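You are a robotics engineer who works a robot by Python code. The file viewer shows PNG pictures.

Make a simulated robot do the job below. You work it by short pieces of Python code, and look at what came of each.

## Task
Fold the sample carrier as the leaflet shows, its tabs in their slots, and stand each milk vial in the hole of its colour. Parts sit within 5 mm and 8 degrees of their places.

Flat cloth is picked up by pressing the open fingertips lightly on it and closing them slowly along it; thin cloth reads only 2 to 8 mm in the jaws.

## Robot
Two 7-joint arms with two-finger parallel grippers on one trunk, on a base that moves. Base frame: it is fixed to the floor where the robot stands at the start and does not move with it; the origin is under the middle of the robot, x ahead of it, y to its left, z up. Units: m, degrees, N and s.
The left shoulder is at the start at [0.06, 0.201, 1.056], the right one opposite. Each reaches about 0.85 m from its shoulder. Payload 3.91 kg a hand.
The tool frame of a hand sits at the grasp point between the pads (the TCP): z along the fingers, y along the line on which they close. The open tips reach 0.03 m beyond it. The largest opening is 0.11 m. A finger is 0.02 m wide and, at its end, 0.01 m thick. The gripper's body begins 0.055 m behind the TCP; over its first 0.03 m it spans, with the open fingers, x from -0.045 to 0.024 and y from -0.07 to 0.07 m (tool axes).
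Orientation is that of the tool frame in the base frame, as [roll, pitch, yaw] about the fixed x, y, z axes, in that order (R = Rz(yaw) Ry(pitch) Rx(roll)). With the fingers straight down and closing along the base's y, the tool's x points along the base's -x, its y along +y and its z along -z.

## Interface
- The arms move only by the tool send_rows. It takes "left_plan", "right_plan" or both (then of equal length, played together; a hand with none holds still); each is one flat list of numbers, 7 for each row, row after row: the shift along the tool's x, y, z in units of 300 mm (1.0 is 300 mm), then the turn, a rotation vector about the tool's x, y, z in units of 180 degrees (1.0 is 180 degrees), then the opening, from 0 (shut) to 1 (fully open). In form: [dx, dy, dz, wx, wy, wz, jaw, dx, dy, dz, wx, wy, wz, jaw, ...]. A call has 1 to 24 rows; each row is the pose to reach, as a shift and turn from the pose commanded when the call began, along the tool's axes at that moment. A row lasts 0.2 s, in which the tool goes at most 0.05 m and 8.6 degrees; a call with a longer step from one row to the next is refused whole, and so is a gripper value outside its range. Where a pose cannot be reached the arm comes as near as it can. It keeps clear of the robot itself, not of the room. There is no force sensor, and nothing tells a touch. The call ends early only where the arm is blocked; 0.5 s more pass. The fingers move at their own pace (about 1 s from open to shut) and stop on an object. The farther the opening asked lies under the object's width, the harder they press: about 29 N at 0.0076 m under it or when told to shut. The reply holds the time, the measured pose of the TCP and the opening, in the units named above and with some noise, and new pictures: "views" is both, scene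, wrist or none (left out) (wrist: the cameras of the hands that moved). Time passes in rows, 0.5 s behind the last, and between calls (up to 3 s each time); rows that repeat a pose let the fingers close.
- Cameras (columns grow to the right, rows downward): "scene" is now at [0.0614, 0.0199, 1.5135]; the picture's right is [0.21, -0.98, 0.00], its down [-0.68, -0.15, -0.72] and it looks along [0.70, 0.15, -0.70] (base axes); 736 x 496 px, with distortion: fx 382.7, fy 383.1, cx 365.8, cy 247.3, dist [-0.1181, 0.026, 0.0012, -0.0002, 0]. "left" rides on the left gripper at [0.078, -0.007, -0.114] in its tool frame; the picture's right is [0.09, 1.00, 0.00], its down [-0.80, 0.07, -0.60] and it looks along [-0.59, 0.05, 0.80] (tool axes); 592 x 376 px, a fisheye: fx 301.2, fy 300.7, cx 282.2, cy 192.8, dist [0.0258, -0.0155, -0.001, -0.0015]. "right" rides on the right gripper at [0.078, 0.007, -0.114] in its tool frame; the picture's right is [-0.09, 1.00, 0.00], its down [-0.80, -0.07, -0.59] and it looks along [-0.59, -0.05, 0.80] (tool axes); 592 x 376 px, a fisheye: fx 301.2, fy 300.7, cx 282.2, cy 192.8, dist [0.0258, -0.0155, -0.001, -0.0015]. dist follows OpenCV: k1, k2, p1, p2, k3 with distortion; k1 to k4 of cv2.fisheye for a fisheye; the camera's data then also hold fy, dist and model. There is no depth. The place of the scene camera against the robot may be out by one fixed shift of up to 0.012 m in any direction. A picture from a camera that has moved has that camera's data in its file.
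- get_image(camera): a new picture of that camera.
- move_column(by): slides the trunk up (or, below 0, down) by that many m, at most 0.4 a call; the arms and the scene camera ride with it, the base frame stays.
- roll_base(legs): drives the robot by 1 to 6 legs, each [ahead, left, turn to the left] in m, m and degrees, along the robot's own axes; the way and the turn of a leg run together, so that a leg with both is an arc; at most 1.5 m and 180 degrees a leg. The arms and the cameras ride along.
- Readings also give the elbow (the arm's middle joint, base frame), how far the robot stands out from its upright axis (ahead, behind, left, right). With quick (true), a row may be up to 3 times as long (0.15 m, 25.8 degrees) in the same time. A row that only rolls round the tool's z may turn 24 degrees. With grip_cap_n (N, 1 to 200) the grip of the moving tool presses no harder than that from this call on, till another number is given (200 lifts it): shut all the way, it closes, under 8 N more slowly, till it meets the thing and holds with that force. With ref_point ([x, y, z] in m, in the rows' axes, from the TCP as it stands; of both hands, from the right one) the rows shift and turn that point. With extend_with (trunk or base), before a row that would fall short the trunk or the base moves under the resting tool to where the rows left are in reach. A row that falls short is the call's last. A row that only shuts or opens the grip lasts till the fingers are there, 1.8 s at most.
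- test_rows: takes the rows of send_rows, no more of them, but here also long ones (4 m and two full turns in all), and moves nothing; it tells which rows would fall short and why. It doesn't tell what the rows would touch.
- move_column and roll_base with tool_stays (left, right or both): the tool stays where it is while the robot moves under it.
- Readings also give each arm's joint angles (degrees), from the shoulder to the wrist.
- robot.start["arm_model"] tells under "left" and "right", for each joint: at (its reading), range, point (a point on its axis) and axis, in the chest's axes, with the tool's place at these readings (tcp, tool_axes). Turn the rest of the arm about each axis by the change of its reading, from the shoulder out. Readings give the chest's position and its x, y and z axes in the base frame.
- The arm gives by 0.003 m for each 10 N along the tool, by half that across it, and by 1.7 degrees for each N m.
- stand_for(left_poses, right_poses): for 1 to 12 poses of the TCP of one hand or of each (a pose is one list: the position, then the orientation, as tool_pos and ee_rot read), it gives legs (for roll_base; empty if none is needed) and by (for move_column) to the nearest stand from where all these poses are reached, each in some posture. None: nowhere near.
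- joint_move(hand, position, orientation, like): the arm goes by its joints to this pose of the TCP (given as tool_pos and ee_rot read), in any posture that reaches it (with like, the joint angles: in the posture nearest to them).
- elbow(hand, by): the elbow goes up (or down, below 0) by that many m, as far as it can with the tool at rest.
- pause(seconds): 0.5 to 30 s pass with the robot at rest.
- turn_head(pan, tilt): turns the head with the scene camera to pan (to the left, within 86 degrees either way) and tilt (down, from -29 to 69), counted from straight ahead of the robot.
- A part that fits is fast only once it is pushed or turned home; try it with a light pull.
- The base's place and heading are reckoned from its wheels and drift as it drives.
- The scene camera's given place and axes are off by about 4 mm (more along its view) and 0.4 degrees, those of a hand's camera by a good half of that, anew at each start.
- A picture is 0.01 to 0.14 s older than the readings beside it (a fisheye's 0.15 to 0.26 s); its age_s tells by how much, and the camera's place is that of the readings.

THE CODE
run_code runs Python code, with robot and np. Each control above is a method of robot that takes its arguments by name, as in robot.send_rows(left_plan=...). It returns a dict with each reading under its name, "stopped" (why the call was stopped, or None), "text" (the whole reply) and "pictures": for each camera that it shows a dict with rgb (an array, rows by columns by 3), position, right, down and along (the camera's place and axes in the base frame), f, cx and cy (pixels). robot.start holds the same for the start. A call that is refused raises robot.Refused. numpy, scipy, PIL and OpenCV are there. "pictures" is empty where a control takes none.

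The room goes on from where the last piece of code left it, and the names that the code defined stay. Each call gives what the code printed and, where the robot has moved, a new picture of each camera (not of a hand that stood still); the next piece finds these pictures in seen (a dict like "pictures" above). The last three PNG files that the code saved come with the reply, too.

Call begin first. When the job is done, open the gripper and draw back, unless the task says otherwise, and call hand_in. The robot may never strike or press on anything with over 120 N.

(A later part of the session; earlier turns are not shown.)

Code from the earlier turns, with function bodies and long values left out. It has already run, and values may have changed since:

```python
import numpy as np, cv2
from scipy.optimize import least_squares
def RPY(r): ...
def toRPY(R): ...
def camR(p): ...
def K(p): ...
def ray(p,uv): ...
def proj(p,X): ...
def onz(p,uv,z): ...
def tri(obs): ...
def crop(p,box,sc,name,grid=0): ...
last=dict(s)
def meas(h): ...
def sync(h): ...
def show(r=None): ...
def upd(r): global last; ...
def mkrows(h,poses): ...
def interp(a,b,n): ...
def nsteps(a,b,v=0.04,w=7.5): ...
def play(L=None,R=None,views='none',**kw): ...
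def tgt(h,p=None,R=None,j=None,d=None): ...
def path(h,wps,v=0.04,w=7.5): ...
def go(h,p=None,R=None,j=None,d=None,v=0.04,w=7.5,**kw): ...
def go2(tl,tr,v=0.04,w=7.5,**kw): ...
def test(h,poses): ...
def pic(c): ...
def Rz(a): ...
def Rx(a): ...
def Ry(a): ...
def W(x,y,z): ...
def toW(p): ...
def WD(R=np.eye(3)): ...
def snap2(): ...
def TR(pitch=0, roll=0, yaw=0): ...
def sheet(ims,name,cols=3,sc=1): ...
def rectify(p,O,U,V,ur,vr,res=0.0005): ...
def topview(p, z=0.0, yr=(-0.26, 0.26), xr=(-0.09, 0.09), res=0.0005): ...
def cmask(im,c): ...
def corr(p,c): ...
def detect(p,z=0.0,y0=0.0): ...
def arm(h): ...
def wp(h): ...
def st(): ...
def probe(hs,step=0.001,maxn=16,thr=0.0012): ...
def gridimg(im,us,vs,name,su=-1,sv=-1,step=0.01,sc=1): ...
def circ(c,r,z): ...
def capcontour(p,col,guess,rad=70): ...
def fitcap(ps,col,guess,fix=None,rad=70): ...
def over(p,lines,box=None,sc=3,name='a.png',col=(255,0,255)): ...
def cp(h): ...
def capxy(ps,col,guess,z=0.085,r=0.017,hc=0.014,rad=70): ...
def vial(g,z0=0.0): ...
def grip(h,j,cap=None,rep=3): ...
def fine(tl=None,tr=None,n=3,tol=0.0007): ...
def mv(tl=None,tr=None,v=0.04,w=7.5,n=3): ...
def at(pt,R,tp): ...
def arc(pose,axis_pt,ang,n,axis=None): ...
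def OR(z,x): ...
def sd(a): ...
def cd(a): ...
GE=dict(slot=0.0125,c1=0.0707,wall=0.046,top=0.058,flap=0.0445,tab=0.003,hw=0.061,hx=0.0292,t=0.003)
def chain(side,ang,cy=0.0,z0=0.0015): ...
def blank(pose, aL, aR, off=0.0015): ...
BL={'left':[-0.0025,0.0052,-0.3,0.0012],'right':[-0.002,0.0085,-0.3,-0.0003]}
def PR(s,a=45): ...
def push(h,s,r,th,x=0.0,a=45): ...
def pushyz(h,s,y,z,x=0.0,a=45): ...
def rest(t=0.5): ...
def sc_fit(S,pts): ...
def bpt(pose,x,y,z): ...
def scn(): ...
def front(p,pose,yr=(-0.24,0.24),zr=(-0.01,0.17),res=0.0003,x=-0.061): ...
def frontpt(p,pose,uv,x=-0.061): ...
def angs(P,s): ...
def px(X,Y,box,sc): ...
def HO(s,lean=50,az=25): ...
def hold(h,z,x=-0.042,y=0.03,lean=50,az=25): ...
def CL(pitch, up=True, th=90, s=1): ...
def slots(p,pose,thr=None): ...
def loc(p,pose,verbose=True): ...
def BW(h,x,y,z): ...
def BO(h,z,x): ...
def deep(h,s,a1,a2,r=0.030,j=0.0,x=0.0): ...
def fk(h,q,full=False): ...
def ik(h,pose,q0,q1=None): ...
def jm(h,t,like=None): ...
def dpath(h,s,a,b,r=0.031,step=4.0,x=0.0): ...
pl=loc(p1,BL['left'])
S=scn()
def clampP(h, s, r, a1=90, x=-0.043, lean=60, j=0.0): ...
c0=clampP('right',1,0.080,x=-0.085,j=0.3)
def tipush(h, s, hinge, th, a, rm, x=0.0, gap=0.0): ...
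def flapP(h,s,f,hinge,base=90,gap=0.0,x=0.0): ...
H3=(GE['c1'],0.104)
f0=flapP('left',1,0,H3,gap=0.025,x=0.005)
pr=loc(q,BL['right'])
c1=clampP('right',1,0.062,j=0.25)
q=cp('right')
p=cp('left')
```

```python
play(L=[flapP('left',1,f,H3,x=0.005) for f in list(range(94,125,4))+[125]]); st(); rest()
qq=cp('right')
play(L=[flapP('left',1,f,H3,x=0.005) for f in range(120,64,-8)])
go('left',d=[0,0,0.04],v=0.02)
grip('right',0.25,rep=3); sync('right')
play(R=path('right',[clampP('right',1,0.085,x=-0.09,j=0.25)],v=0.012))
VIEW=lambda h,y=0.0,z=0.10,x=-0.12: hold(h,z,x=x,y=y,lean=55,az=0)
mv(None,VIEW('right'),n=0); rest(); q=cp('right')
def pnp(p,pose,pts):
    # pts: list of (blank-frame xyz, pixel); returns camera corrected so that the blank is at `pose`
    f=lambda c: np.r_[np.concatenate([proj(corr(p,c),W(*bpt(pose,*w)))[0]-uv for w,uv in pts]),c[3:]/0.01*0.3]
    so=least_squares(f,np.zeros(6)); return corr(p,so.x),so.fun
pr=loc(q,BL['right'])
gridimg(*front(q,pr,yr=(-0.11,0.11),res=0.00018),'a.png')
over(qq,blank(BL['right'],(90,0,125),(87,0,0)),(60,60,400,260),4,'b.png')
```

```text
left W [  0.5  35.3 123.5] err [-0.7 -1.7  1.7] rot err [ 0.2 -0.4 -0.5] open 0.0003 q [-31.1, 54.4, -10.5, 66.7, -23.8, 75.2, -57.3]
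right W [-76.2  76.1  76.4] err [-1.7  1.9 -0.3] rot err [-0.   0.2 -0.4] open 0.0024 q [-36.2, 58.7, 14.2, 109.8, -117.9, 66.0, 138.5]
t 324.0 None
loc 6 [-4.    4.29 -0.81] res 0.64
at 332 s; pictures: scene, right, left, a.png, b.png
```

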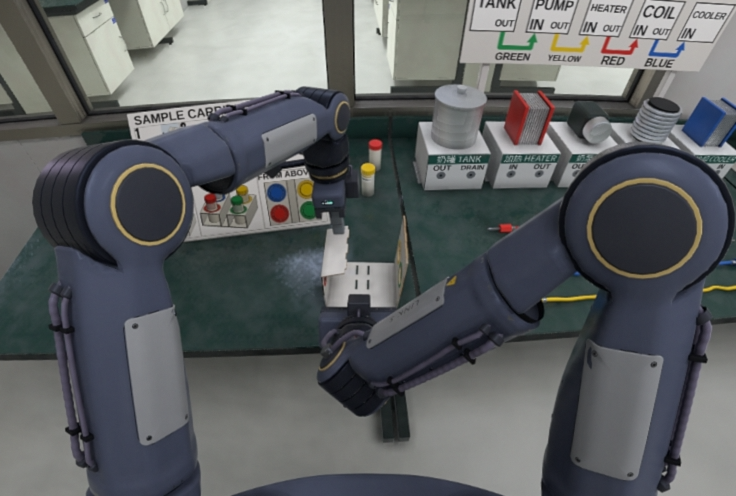

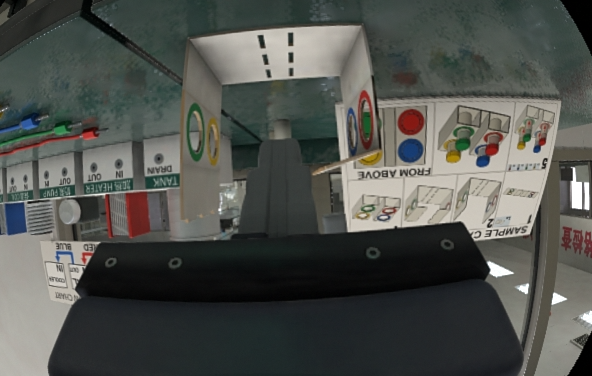

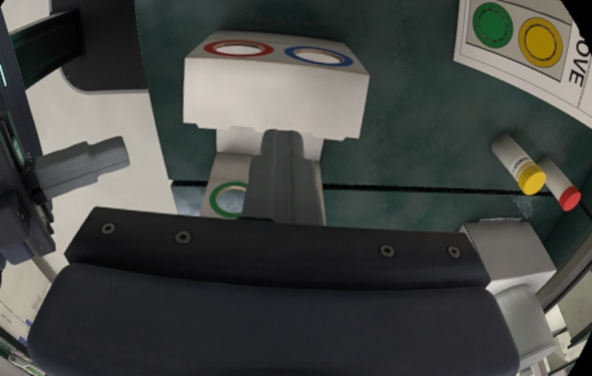

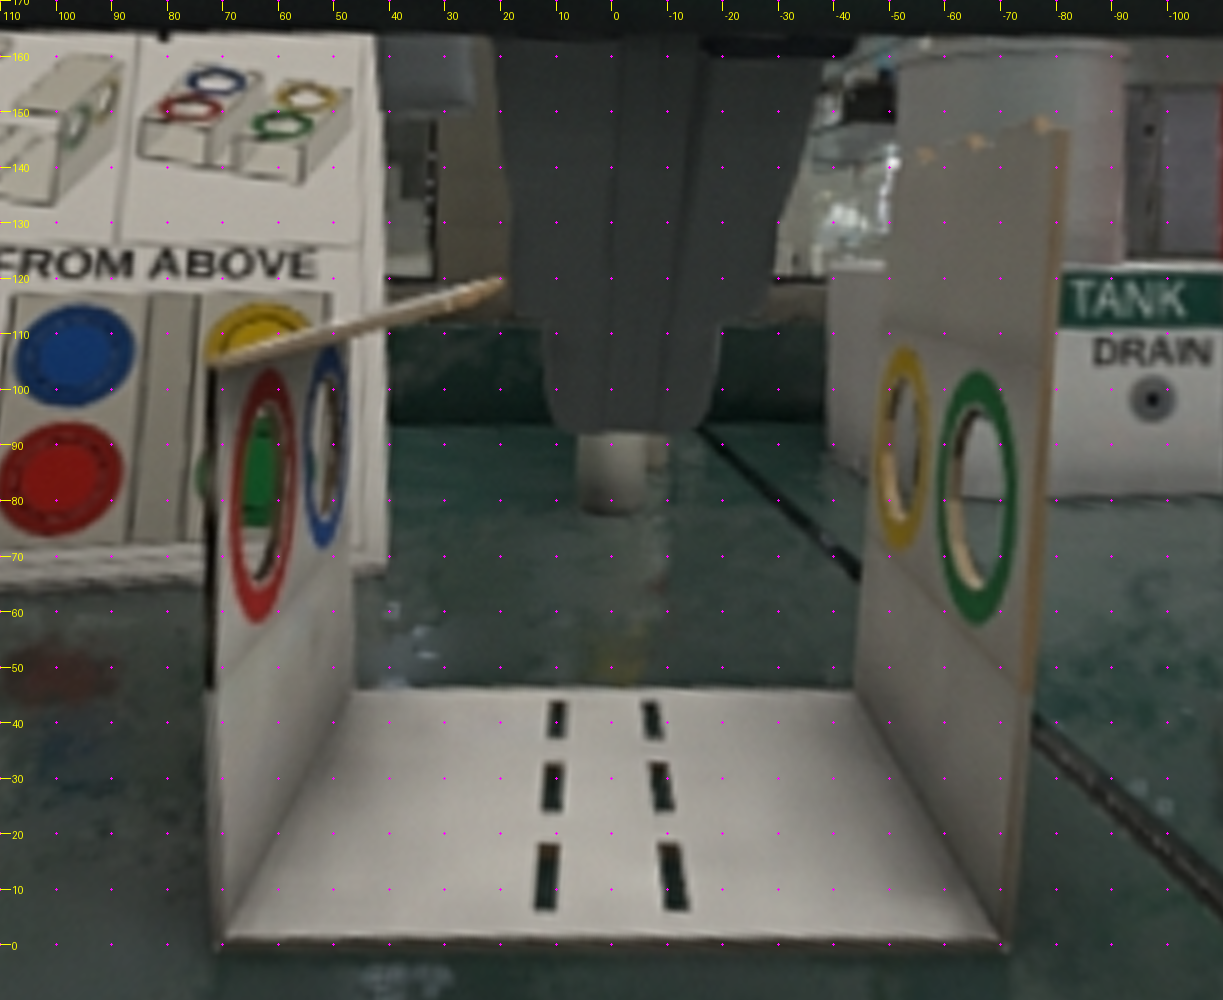

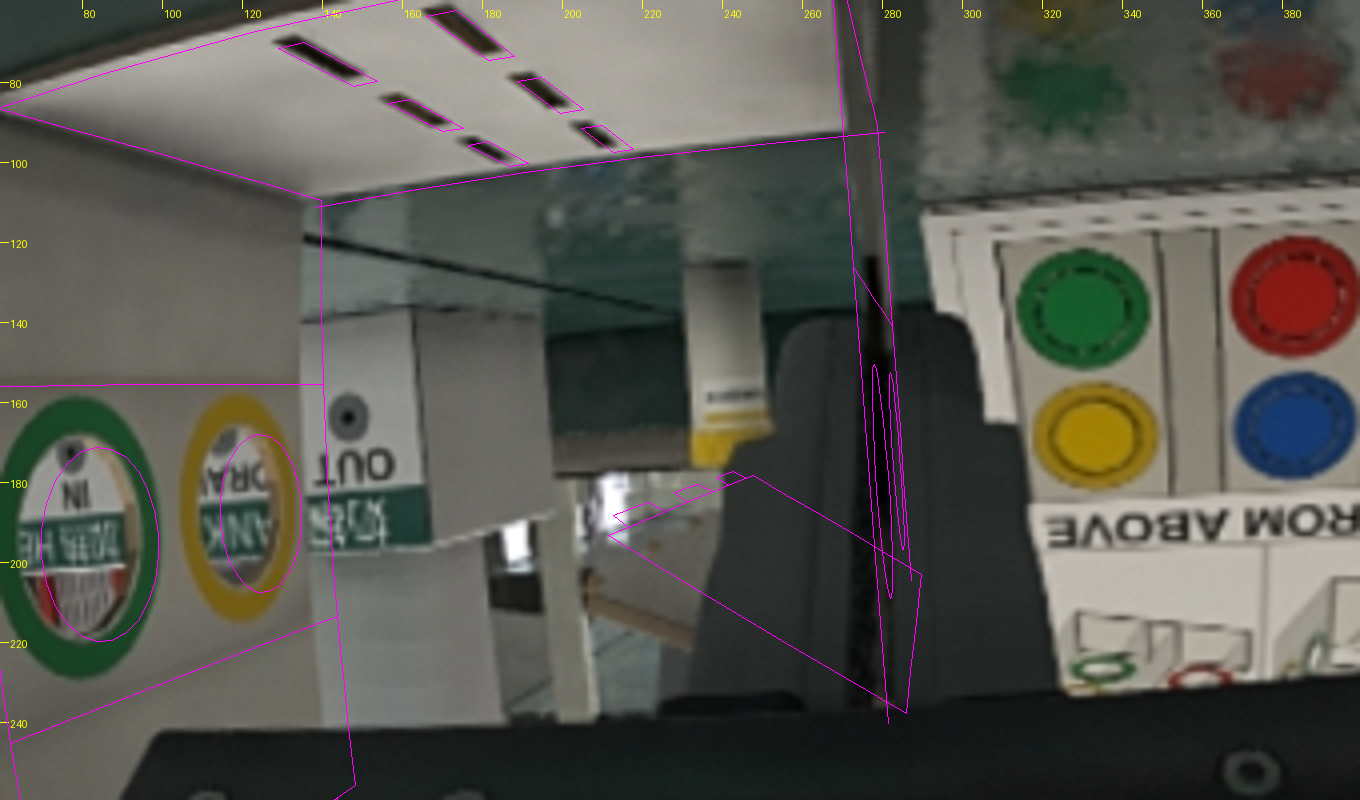

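```python
BL['right']=[-0.002,0.0043,-0.8,-0.0003]; BL['left']=[-0.002,0.002,-1.0,0.0012]
def flapP(h,s,f,hinge,base=90,gap=0.0,x=0.0,rm=0.036): return tipush(h,s,hinge,base+f,max(30-45*f/127,-18),rm,x,gap)
mv(None,clampP('right',1,0.078,x=-0.088,j=0.25),n=0)
mv(None,clampP('right',1,0.059,x=-0.045,j=0.25),v=0.012); grip('right',0,cap=25,rep=4); st()
sync('left')
play(L=path('left',[flapP('left',1,70,H3,gap=0.004,x=0.005)],v=0.01)+[flapP('left',1,f,H3,x=0.005) for f in range(70,131,5)]); st(); rest()
q=cp('right'); pr=loc(q,BL['right'])
gridimg(*front(q,pr,yr=(-0.01,0.10),zr=(0.03,0.13),res=0.0001),'a.png')
```

```text
left W [  2.3  47.2 185.8] err [ 1.1  0.2 -1.9] rot err [ 0.2 -0.1 -0.1] open 0.0003 q [-22.2, 43.8, -2.8, 67.7, -13.5, 74.3, -65.9]
right W [-69.8  75.1  74.3] err [ 2.2 -0.9  0.6] rot err [-0.3  0.5  0.1] open 0.0027 q [-35.7, 59.1, 14.1, 108.9, -117.6, 65.6, 137.7]
t 337.8 None
left W [  3.3  32.2 117.4] err [-0.2 -1.   2.3] rot err [-0.1 -0.2  0. ] open 0.0003 q [-31.4, 55.9, -10.2, 65.6, -25.0, 75.9, -56.6]
right W [-69.8  75.1  74.1] err [ 2.2 -0.9  0.4] rot err [-0.2  0.6  0.3] open 0.0027 q [-35.7, 59.1, 14.1, 108.9, -117.8, 65.5, 137.7]
t 341.5 None
loc 6 [-7.01  3.78  0.07] res 0.61
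at 342 s; pictures: scene, right, left, a.png
```

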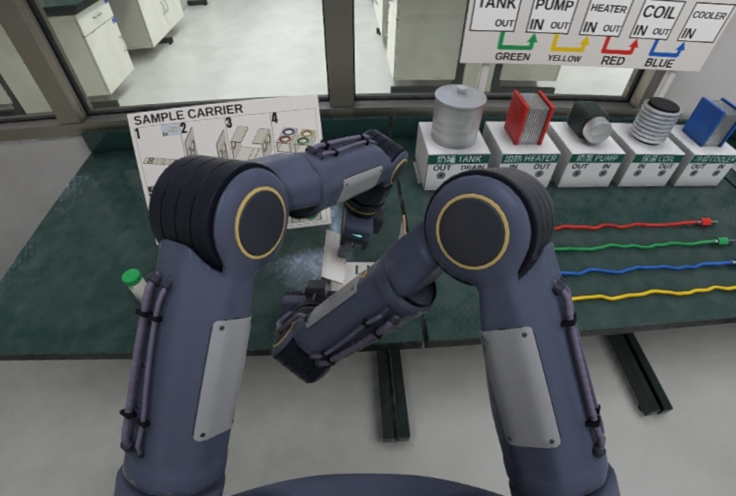

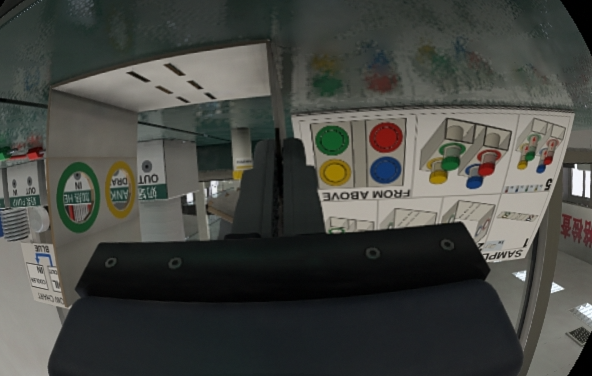

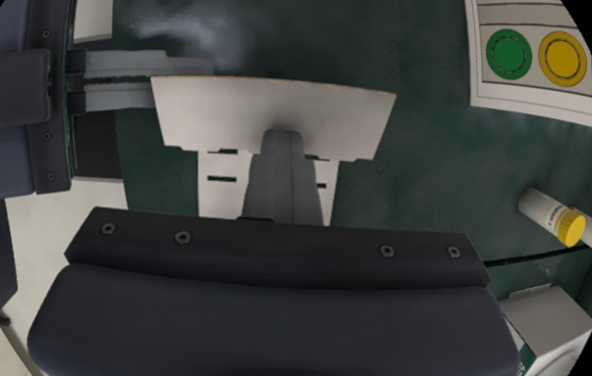

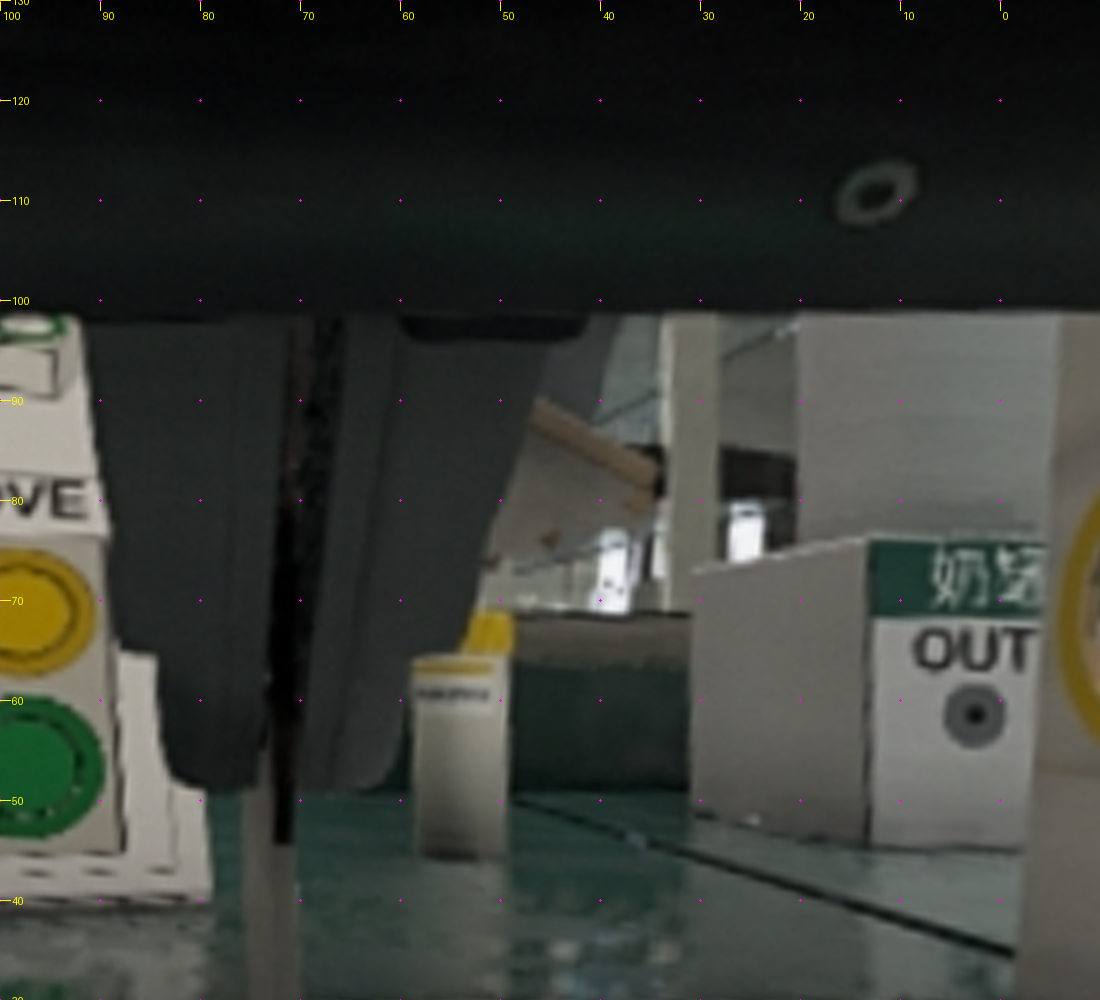

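```python
play(L=[flapP('left',1,f,H3,x=0.005) for f in (134,138,141,143)]); st(); rest()
q=cp('right'); pr=loc(q,BL['right'])
gridimg(*front(q,pr,yr=(0.01,0.10),zr=(0.03,0.11),res=0.0001),'a.png')
```

```text
left W [  2.8  34.2 112.2] err [-0.8 -1.7  2.9] rot err [ 0.2 -0.   0.2] open 0.0003 q [-31.9, 57.1, -11.0, 65.2, -26.1, 76.5, -56.0]
right W [-69.9  74.9  74.1] err [ 2.1 -1.1  0.4] rot err [-0.1  0.5  0.2] open 0.0025 q [-35.6, 59.1, 14.1, 109.0, -117.9, 65.5, 137.9]
t 343.1 None
loc 6 [-8.93  5.6   0.1 ] res 1.0
at 344 s; pictures: scene, left, a.png
```

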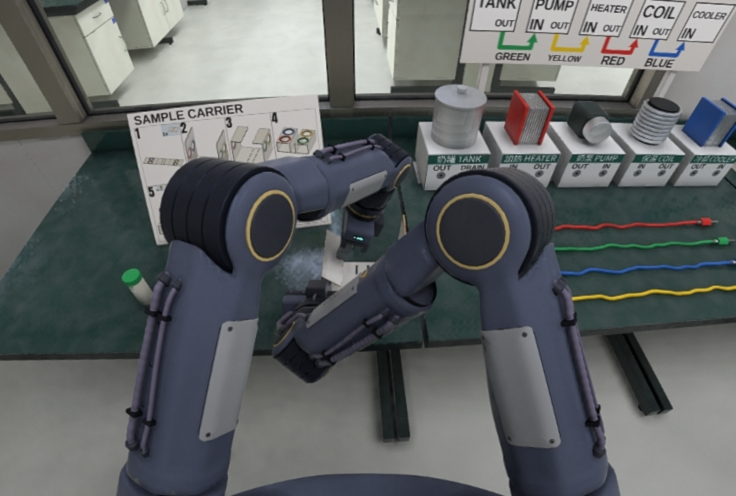

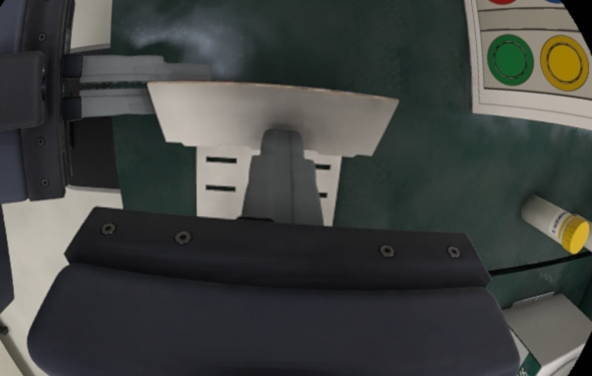

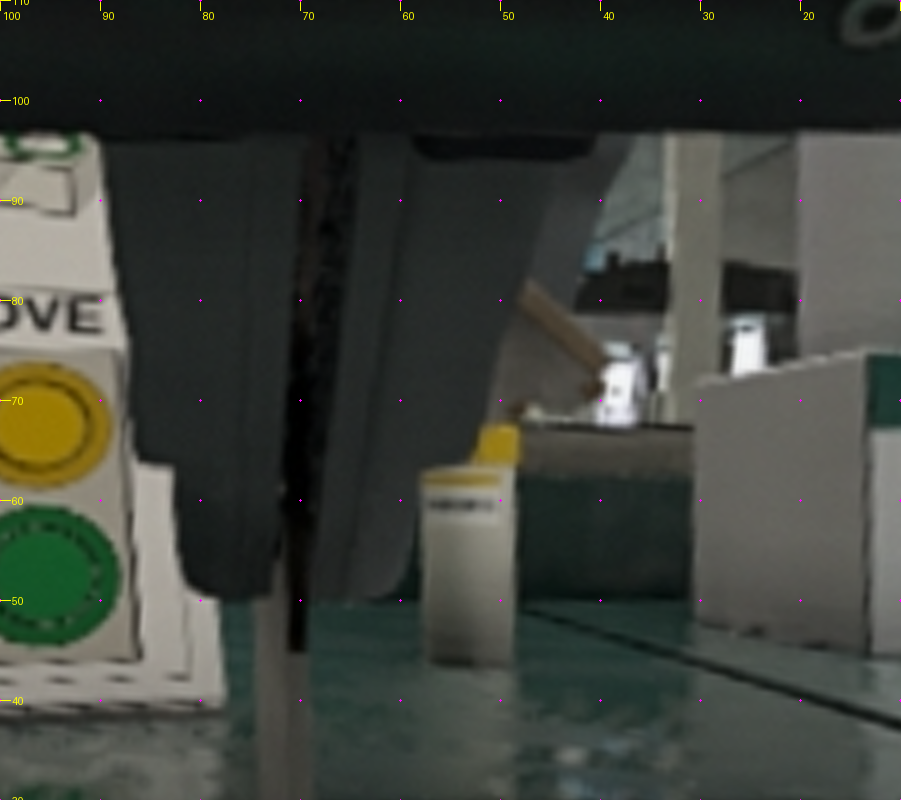

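```python
play(L=[flapP('left',1,f,H3,x=0.005) for f in range(138,74,-8)])
go('left',d=[0,0,0.04],v=0.02)
grip('right',0.25,rep=3); sync('right')
play(R=path('right',[clampP('right',1,0.082,x=-0.09,j=0.25)],v=0.012))
mv(None,VIEW('right'),n=0); rest(); q=cp('right')
pr=loc(q,BL['right'])
gridimg(*front(q,pr,yr=(-0.11,0.11),res=0.00018),'a.png')
```

```text
loc 6 [-6.51  5.43 -0.49] res 0.74
at 351 s; pictures: scene, right, left, a.png
```

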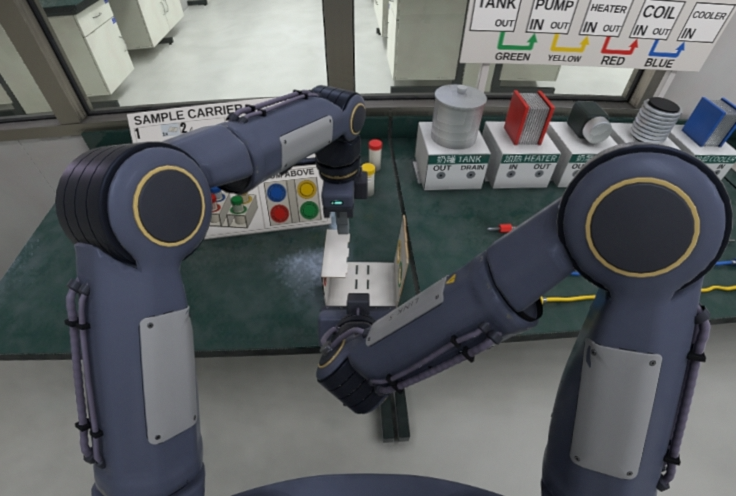

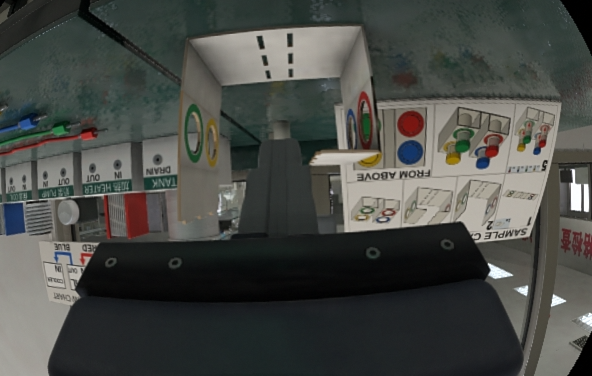

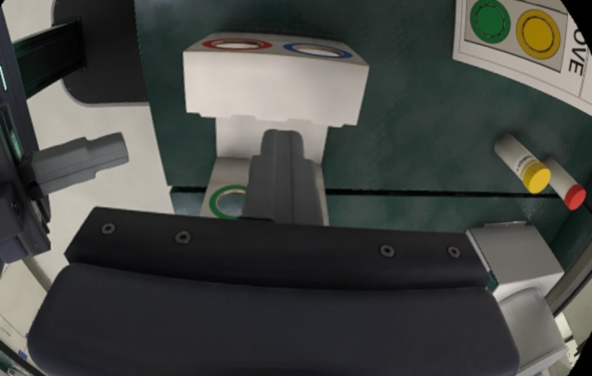

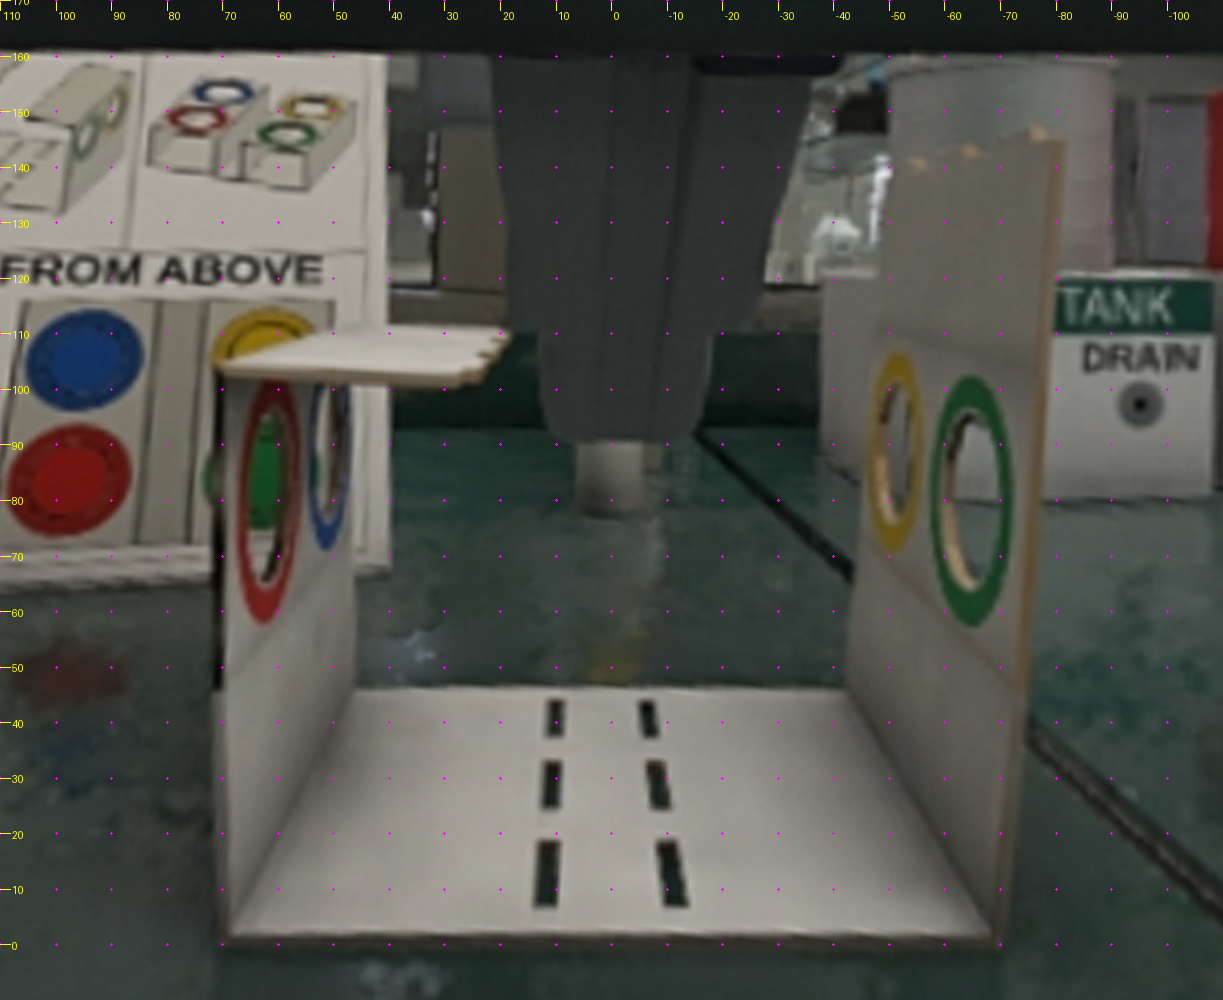

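```python
BL['right']=[-0.0045,0.0054,-0.5,-0.0003]; BL['left']=[-0.004,0.0025,-0.6,0.0012]
mv(tgt('left',W(-0.05,0.2,0.24),TR(0,0,-45),0),hold('right',0.17,x=-0.12,y=-0.2,lean=45,az=10),n=0)
H3R=(-GE['c1']-0.104*cd(86.5),0.104*sd(86.5))
f0=flapP('right',-1,0,(-GE['c1'],0.104),gap=0.04,x=0.005); f00=(f0[0]+np.array([0,0,0.04]),f0[1],0)
mid=tgt('right',W(-0.06,-0.22,0.21),TR(15,0,30),0)
print(test('right',[mid,f00]))
mv(None,mid,n=0); mv(None,f00,n=0); st()
t=hold('left',0.13,x=-0.13,y=0.14,lean=45,az=10)
mv(t,None,n=0); st(); print(toW(last['left_elbow']))
print(test('left',[VIEW('left'),clampP('left',-1,0.08,x=-0.088,j=0.25),clampP('left',-1,0.059,x=-0.045,j=0.25)]))
```

```text
every row is in reach
left W [-50.1 200.6 238.9] err [-0.1  0.6 -1.1] rot err [-0.   0.  -0.1] open 0.0003 q [-21.4, 25.8, -17.4, 79.6, -12.8, 77.7, -36.7]
right W [  -0.9 -131.2  206.8] err [-0.2 -0.7  1.1] rot err [-0.  -0.1 -0.2] open 0.0 q [6.4, 36.0, 18.5, 74.0, -1.0, 69.5, -80.6]
t 357.1 None
left W [-149.2  145.9  160.2] err [-1.2  0.9  1.9] rot err [0.4 0.  0.1] open 0.0003 q [-43.6, 4.1, -29.3, 140.2, -109.4, 16.8, 100.9]
right W [  -1.1 -131.4  206.8] err [-0.4 -0.9  1.1] rot err [-0.  -0.1 -0.5] open 0.0 q [6.4, 36.1, 18.4, 73.9, -1.1, 69.4, -80.5]
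t 359.4 None
[-0.4747  0.2911  0.5285]
every row is in reach
at 359 s; pictures: scene, right, left
```

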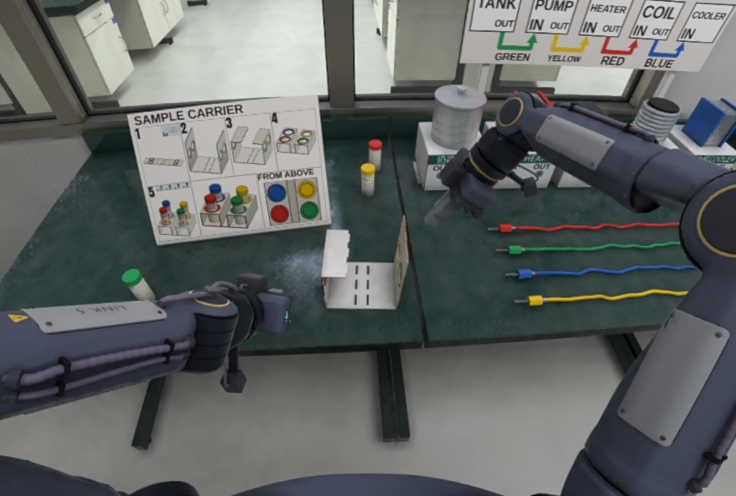

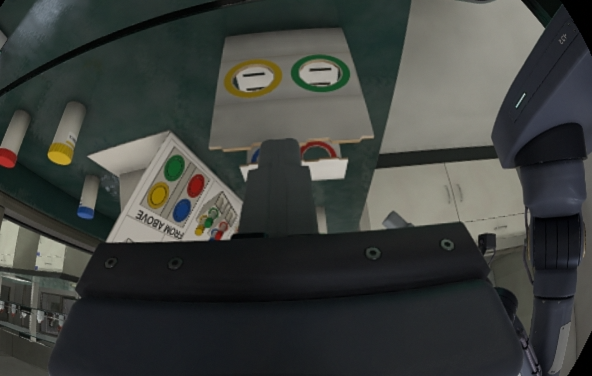

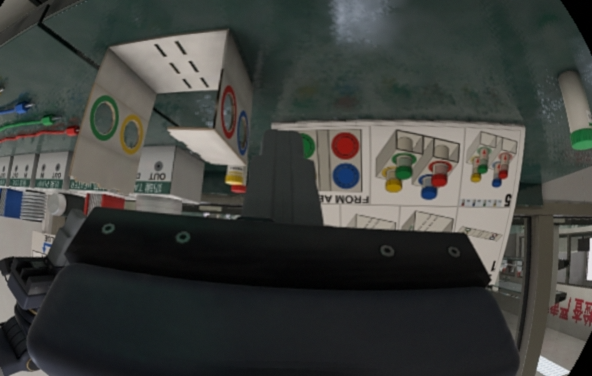

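```python
S=scn(); BL['scene']=loc(S,BL['scene'])
mv(VIEW('left'),None,n=0); rest(); p=cp('left'); pl=loc(p,BL['left']); st(); print(toW(last['left_elbow']))
gridimg(*front(p,pl,yr=(-0.11,0.11),res=0.00018),'a.png')
BL['left']=[BL['scene'][0]-0.0007,pl[1],BL['scene'][2],0.0012]
mv(clampP('left',-1,0.08,a1=86.5,x=-0.088,j=0.28),None); rest(); p=cp('left'); pl=loc(p,BL['left']); st()
over(p,blank(pl,(90,0,92),(86.5,0,0)),(180,0,520,250),4,'b.png')
```

```text
loc 6 [-4.74  3.87 -0.91] res 0.34
loc 6 [-7.7   4.52 -0.4 ] res 1.32
left W [-143.8    1.4  123.9] err [-1.  -1.1 -1.5] rot err [-0.4 -0.3 -0.2] open 0.0003 q [-56.9, 35.9, -11.8, 132.9, -113.0, 46.1, 147.0]
right W [  -1.4 -133.   206.3] err [-0.7 -2.5  0.6] rot err [-0.  -0.1 -0.5] open 0.0 q [6.4, 36.0, 18.5, 73.9, -1.0, 69.4, -80.5]
t 361.6 None
[-0.3875  0.1299  0.5173]
loc 5 [-9.04  3.34 -1.  ] res 2.22
left W [-120.1  -71.    97.8] err [ 0.5 -0.9  1.8] rot err [-0.1  0.4 -0.3] open 0.0307 q [-60.7, 51.4, -10.2, 120.0, -109.4, 51.3, 146.6]
right W [  -1.3 -133.3  206.3] err [-0.6 -2.8  0.6] rot err [ 0.2 -0.1 -0.4] open 0.0 q [6.4, 36.0, 18.5, 73.9, -1.0, 69.5, -80.4]
t 364.6 None
at 365 s; pictures: scene, left, a.png, b.png
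```

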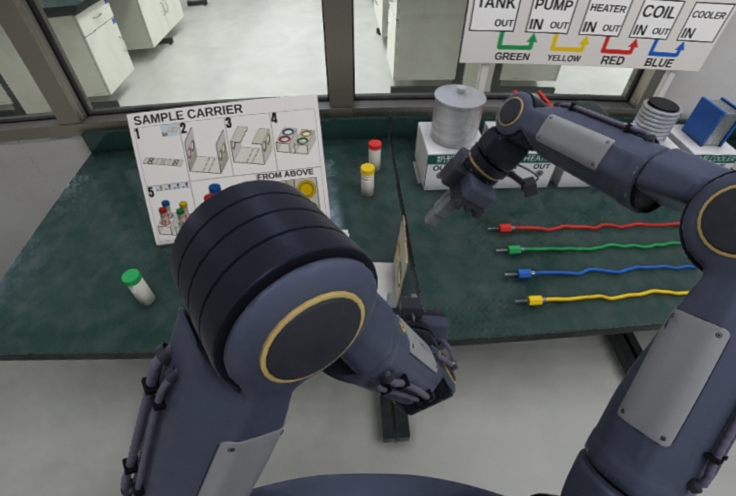

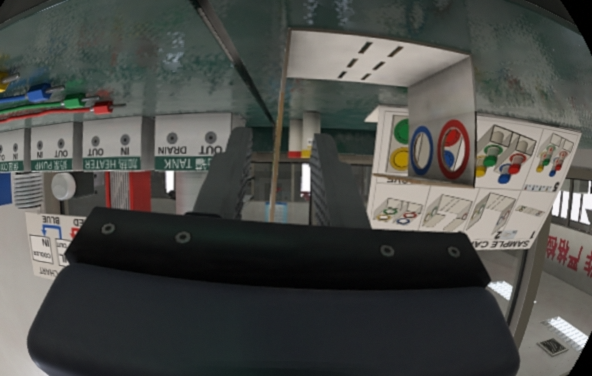

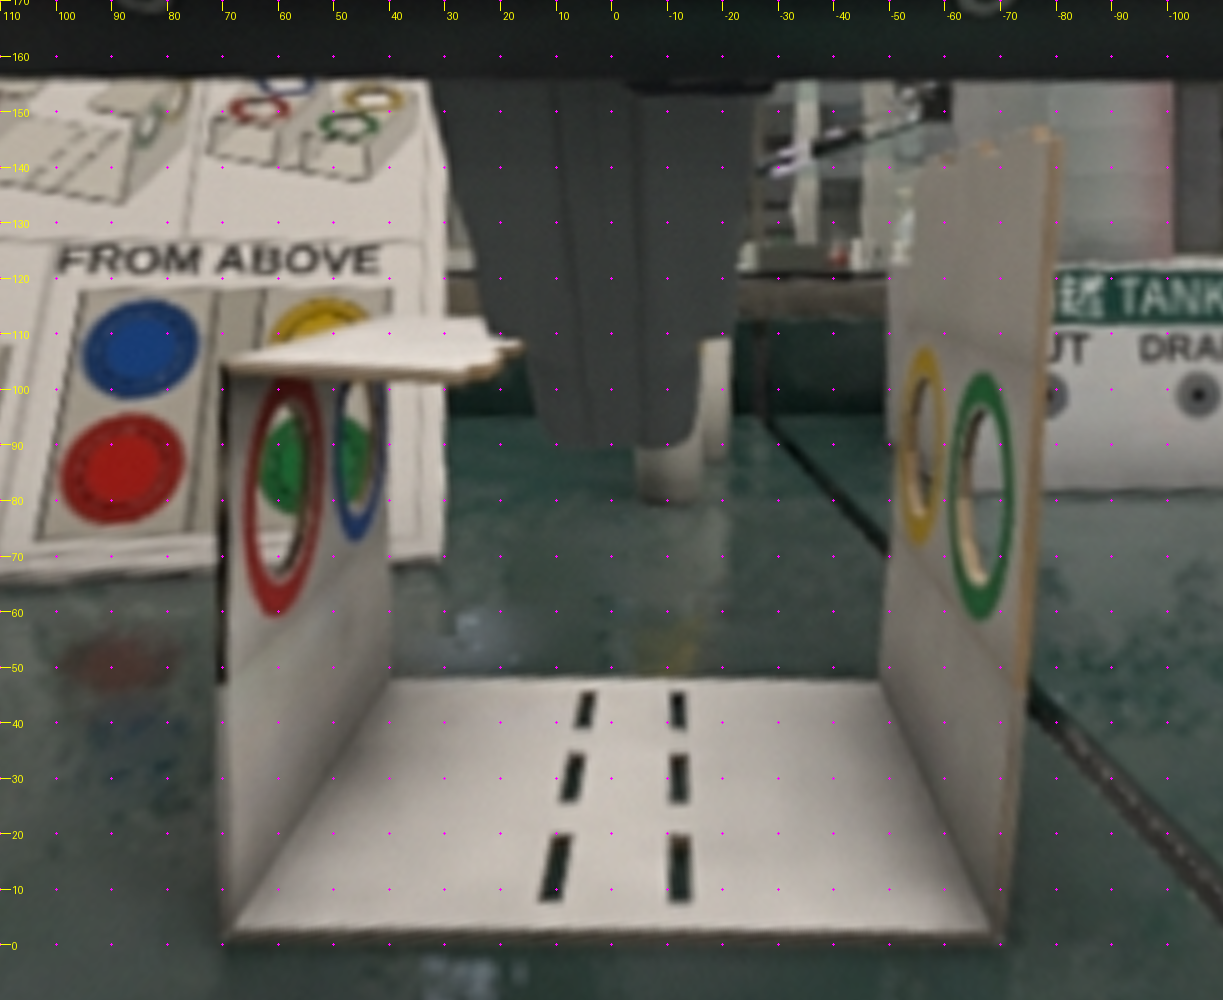

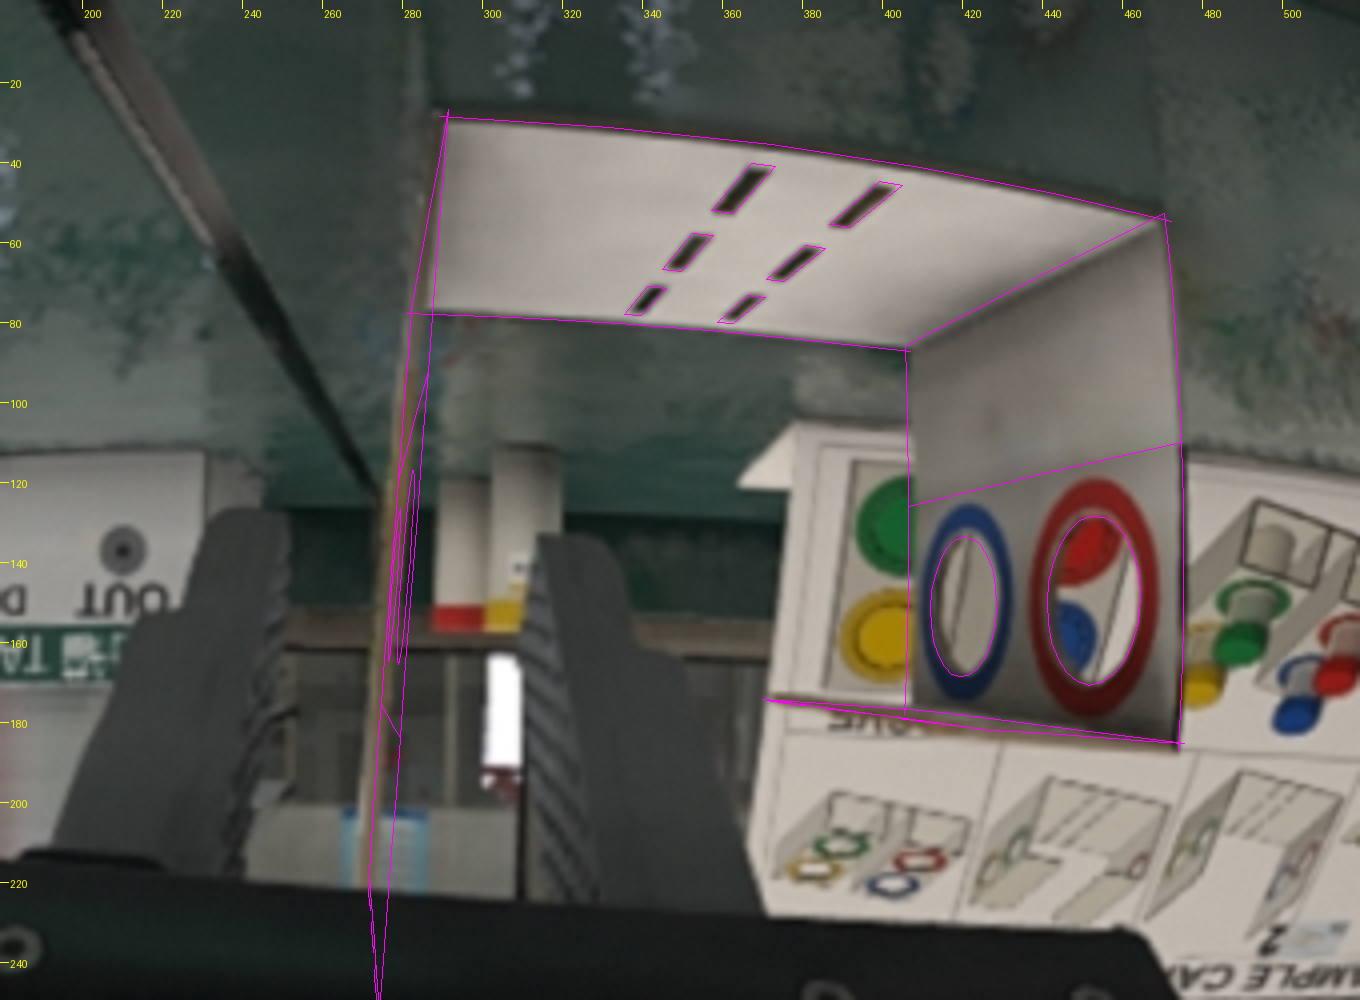

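```python
BL['left']=[-0.0055,0.0034,-0.7,0.0012]; BL['right']=[-0.0050,0.0054,-0.7,-0.0003]
mv(clampP('left',-1,0.059,a1=86,x=-0.045,j=0.25),None,v=0.012); grip('left',0,cap=25,rep=4); st()
H3R=(-GE['c1']-0.104*cd(86),0.104*sd(86))
sync('right')
play(R=path('right',[flapP('right',-1,0,H3R,86,gap=0.025,x=0.005,rm=0.03),flapP('right',-1,0,H3R,86,gap=0.003,x=0.005,rm=0.03)],v=0.012))
play(R=[flapP('right',-1,f,H3R,86,x=0.005,rm=0.03+0.006*min(1,f/70)) for f in range(0,126,5)]); st(); rest()
p=cp('left'); pl=loc(p,BL['left']); q=cp('right')
gridimg(*front(p,pl,yr=(-0.10,-0.01),zr=(0.03,0.11),res=0.0001),'a.png')
```

```text
left W [-78.6 -70.5  75.3] err [-1.2  1.1  0.3] rot err [0.  0.2 0. ] open 0.0024 q [-56.7, 56.8, -12.9, 114.0, -114.0, 48.6, 147.6]
right W [  -1.3 -133.3  206.3] err [-0.6 -2.8  0.6] rot err [ 0.1 -0.  -0.4] open 0.0 q [6.4, 36.0, 18.5, 74.0, -1.0, 69.3, -80.5]
t 369.3 None
left W [-78.9 -69.5  75.2] err [-1.5  2.1  0.2] rot err [-0.1  0.4 -0. ] open 0.0024 q [-56.6, 56.8, -12.9, 114.0, -114.1, 48.4, 147.7]
right W [  0.1 -31.3 119.8] err [0.5 0.8 2.1] rot err [-0.5 -0.6  0.2] open 0.0 q [-28.4, 57.0, -0.9, 63.6, -30.6, 78.5, -50.4]
t 377.0 None
loc 5 [-4.86  6.64 -1.5 ] res 1.81
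at 378 s; pictures: scene, right, left, a.png
```

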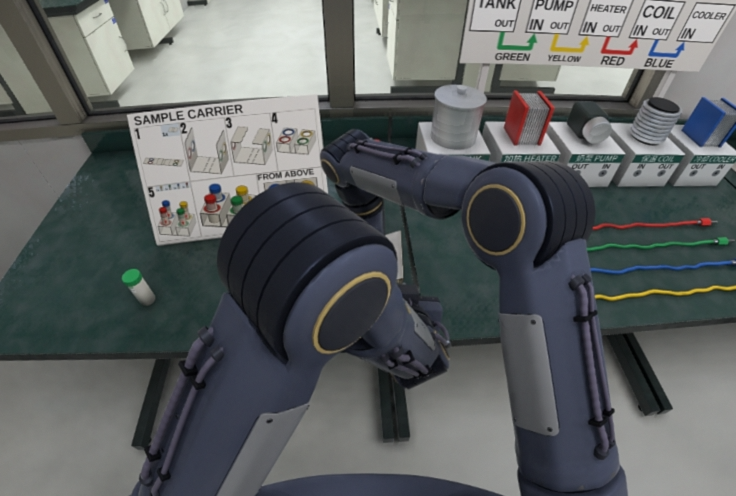

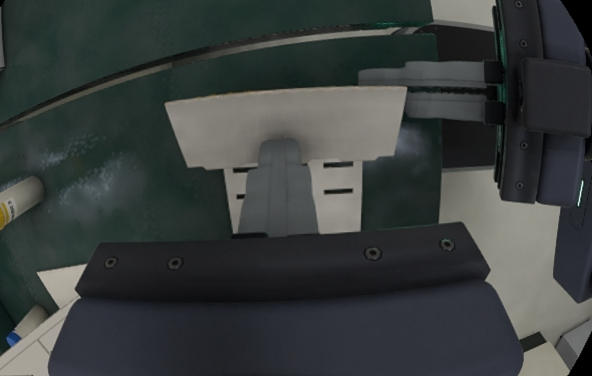

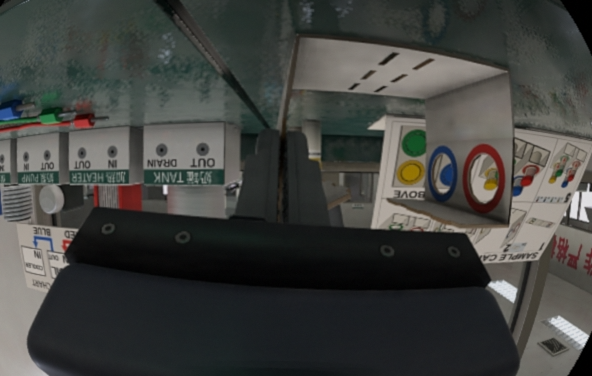

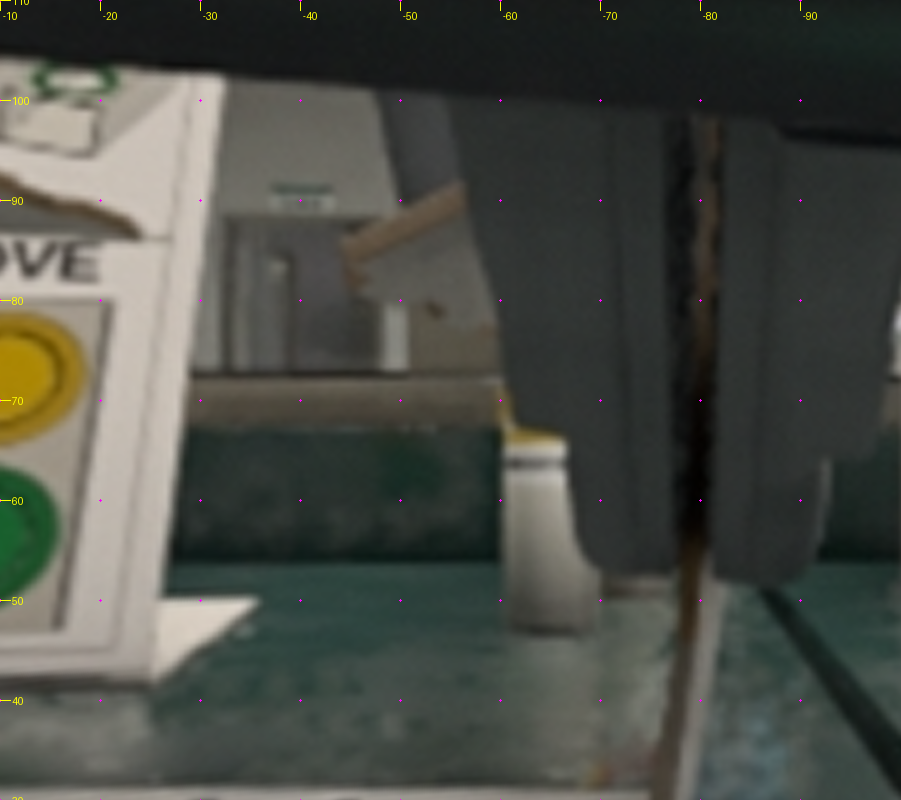

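```python
play(R=[flapP('right',-1,f,H3R,86,x=0.005) for f in (128,131,134)]); st(); rest()
p=cp('left'); pl=loc(p,BL['left'])
gridimg(*front(p,pl,yr=(-0.10,-0.01),zr=(0.03,0.11),res=0.0001),'a.png')
play(R=[flapP('right',-1,f,H3R,86,x=0.005) for f in range(130,72,-8)])
go('right',d=[0,0,0.04],v=0.02)
grip('left',0.25,rep=3); sync('left')
play(L=path('left',[clampP('left',-1,0.082,a1=86,x=-0.09,j=0.25)],v=0.012))
mv(VIEW('left'),None,n=0); rest(); p=cp('left')
pl=loc(p,BL['left'])
gridimg(*front(p,pl,yr=(-0.11,0.11),zr=(-0.01,0.13),res=0.00018),'b.png')
```

```text
left W [-79.  -69.6  75.2] err [-1.6  2.   0.2] rot err [-0.1  0.4  0.2] open 0.0024 q [-56.5, 56.8, -12.9, 114.0, -114.1, 48.4, 147.7]
right W [ -0.5 -30.  113.5] err [0.  2.6 0.5] rot err [-0.3 -0.2  0.2] open 0.0 q [-29.4, 58.9, -1.9, 62.0, -31.7, 80.6, -49.9]
t 378.4 None
loc 6 [-5.08  6.93 -1.8 ] res 2.21
loc 6 [-5.07  7.2  -0.98] res 1.44
at 387 s; pictures: scene, right, left, a.png, b.png
```

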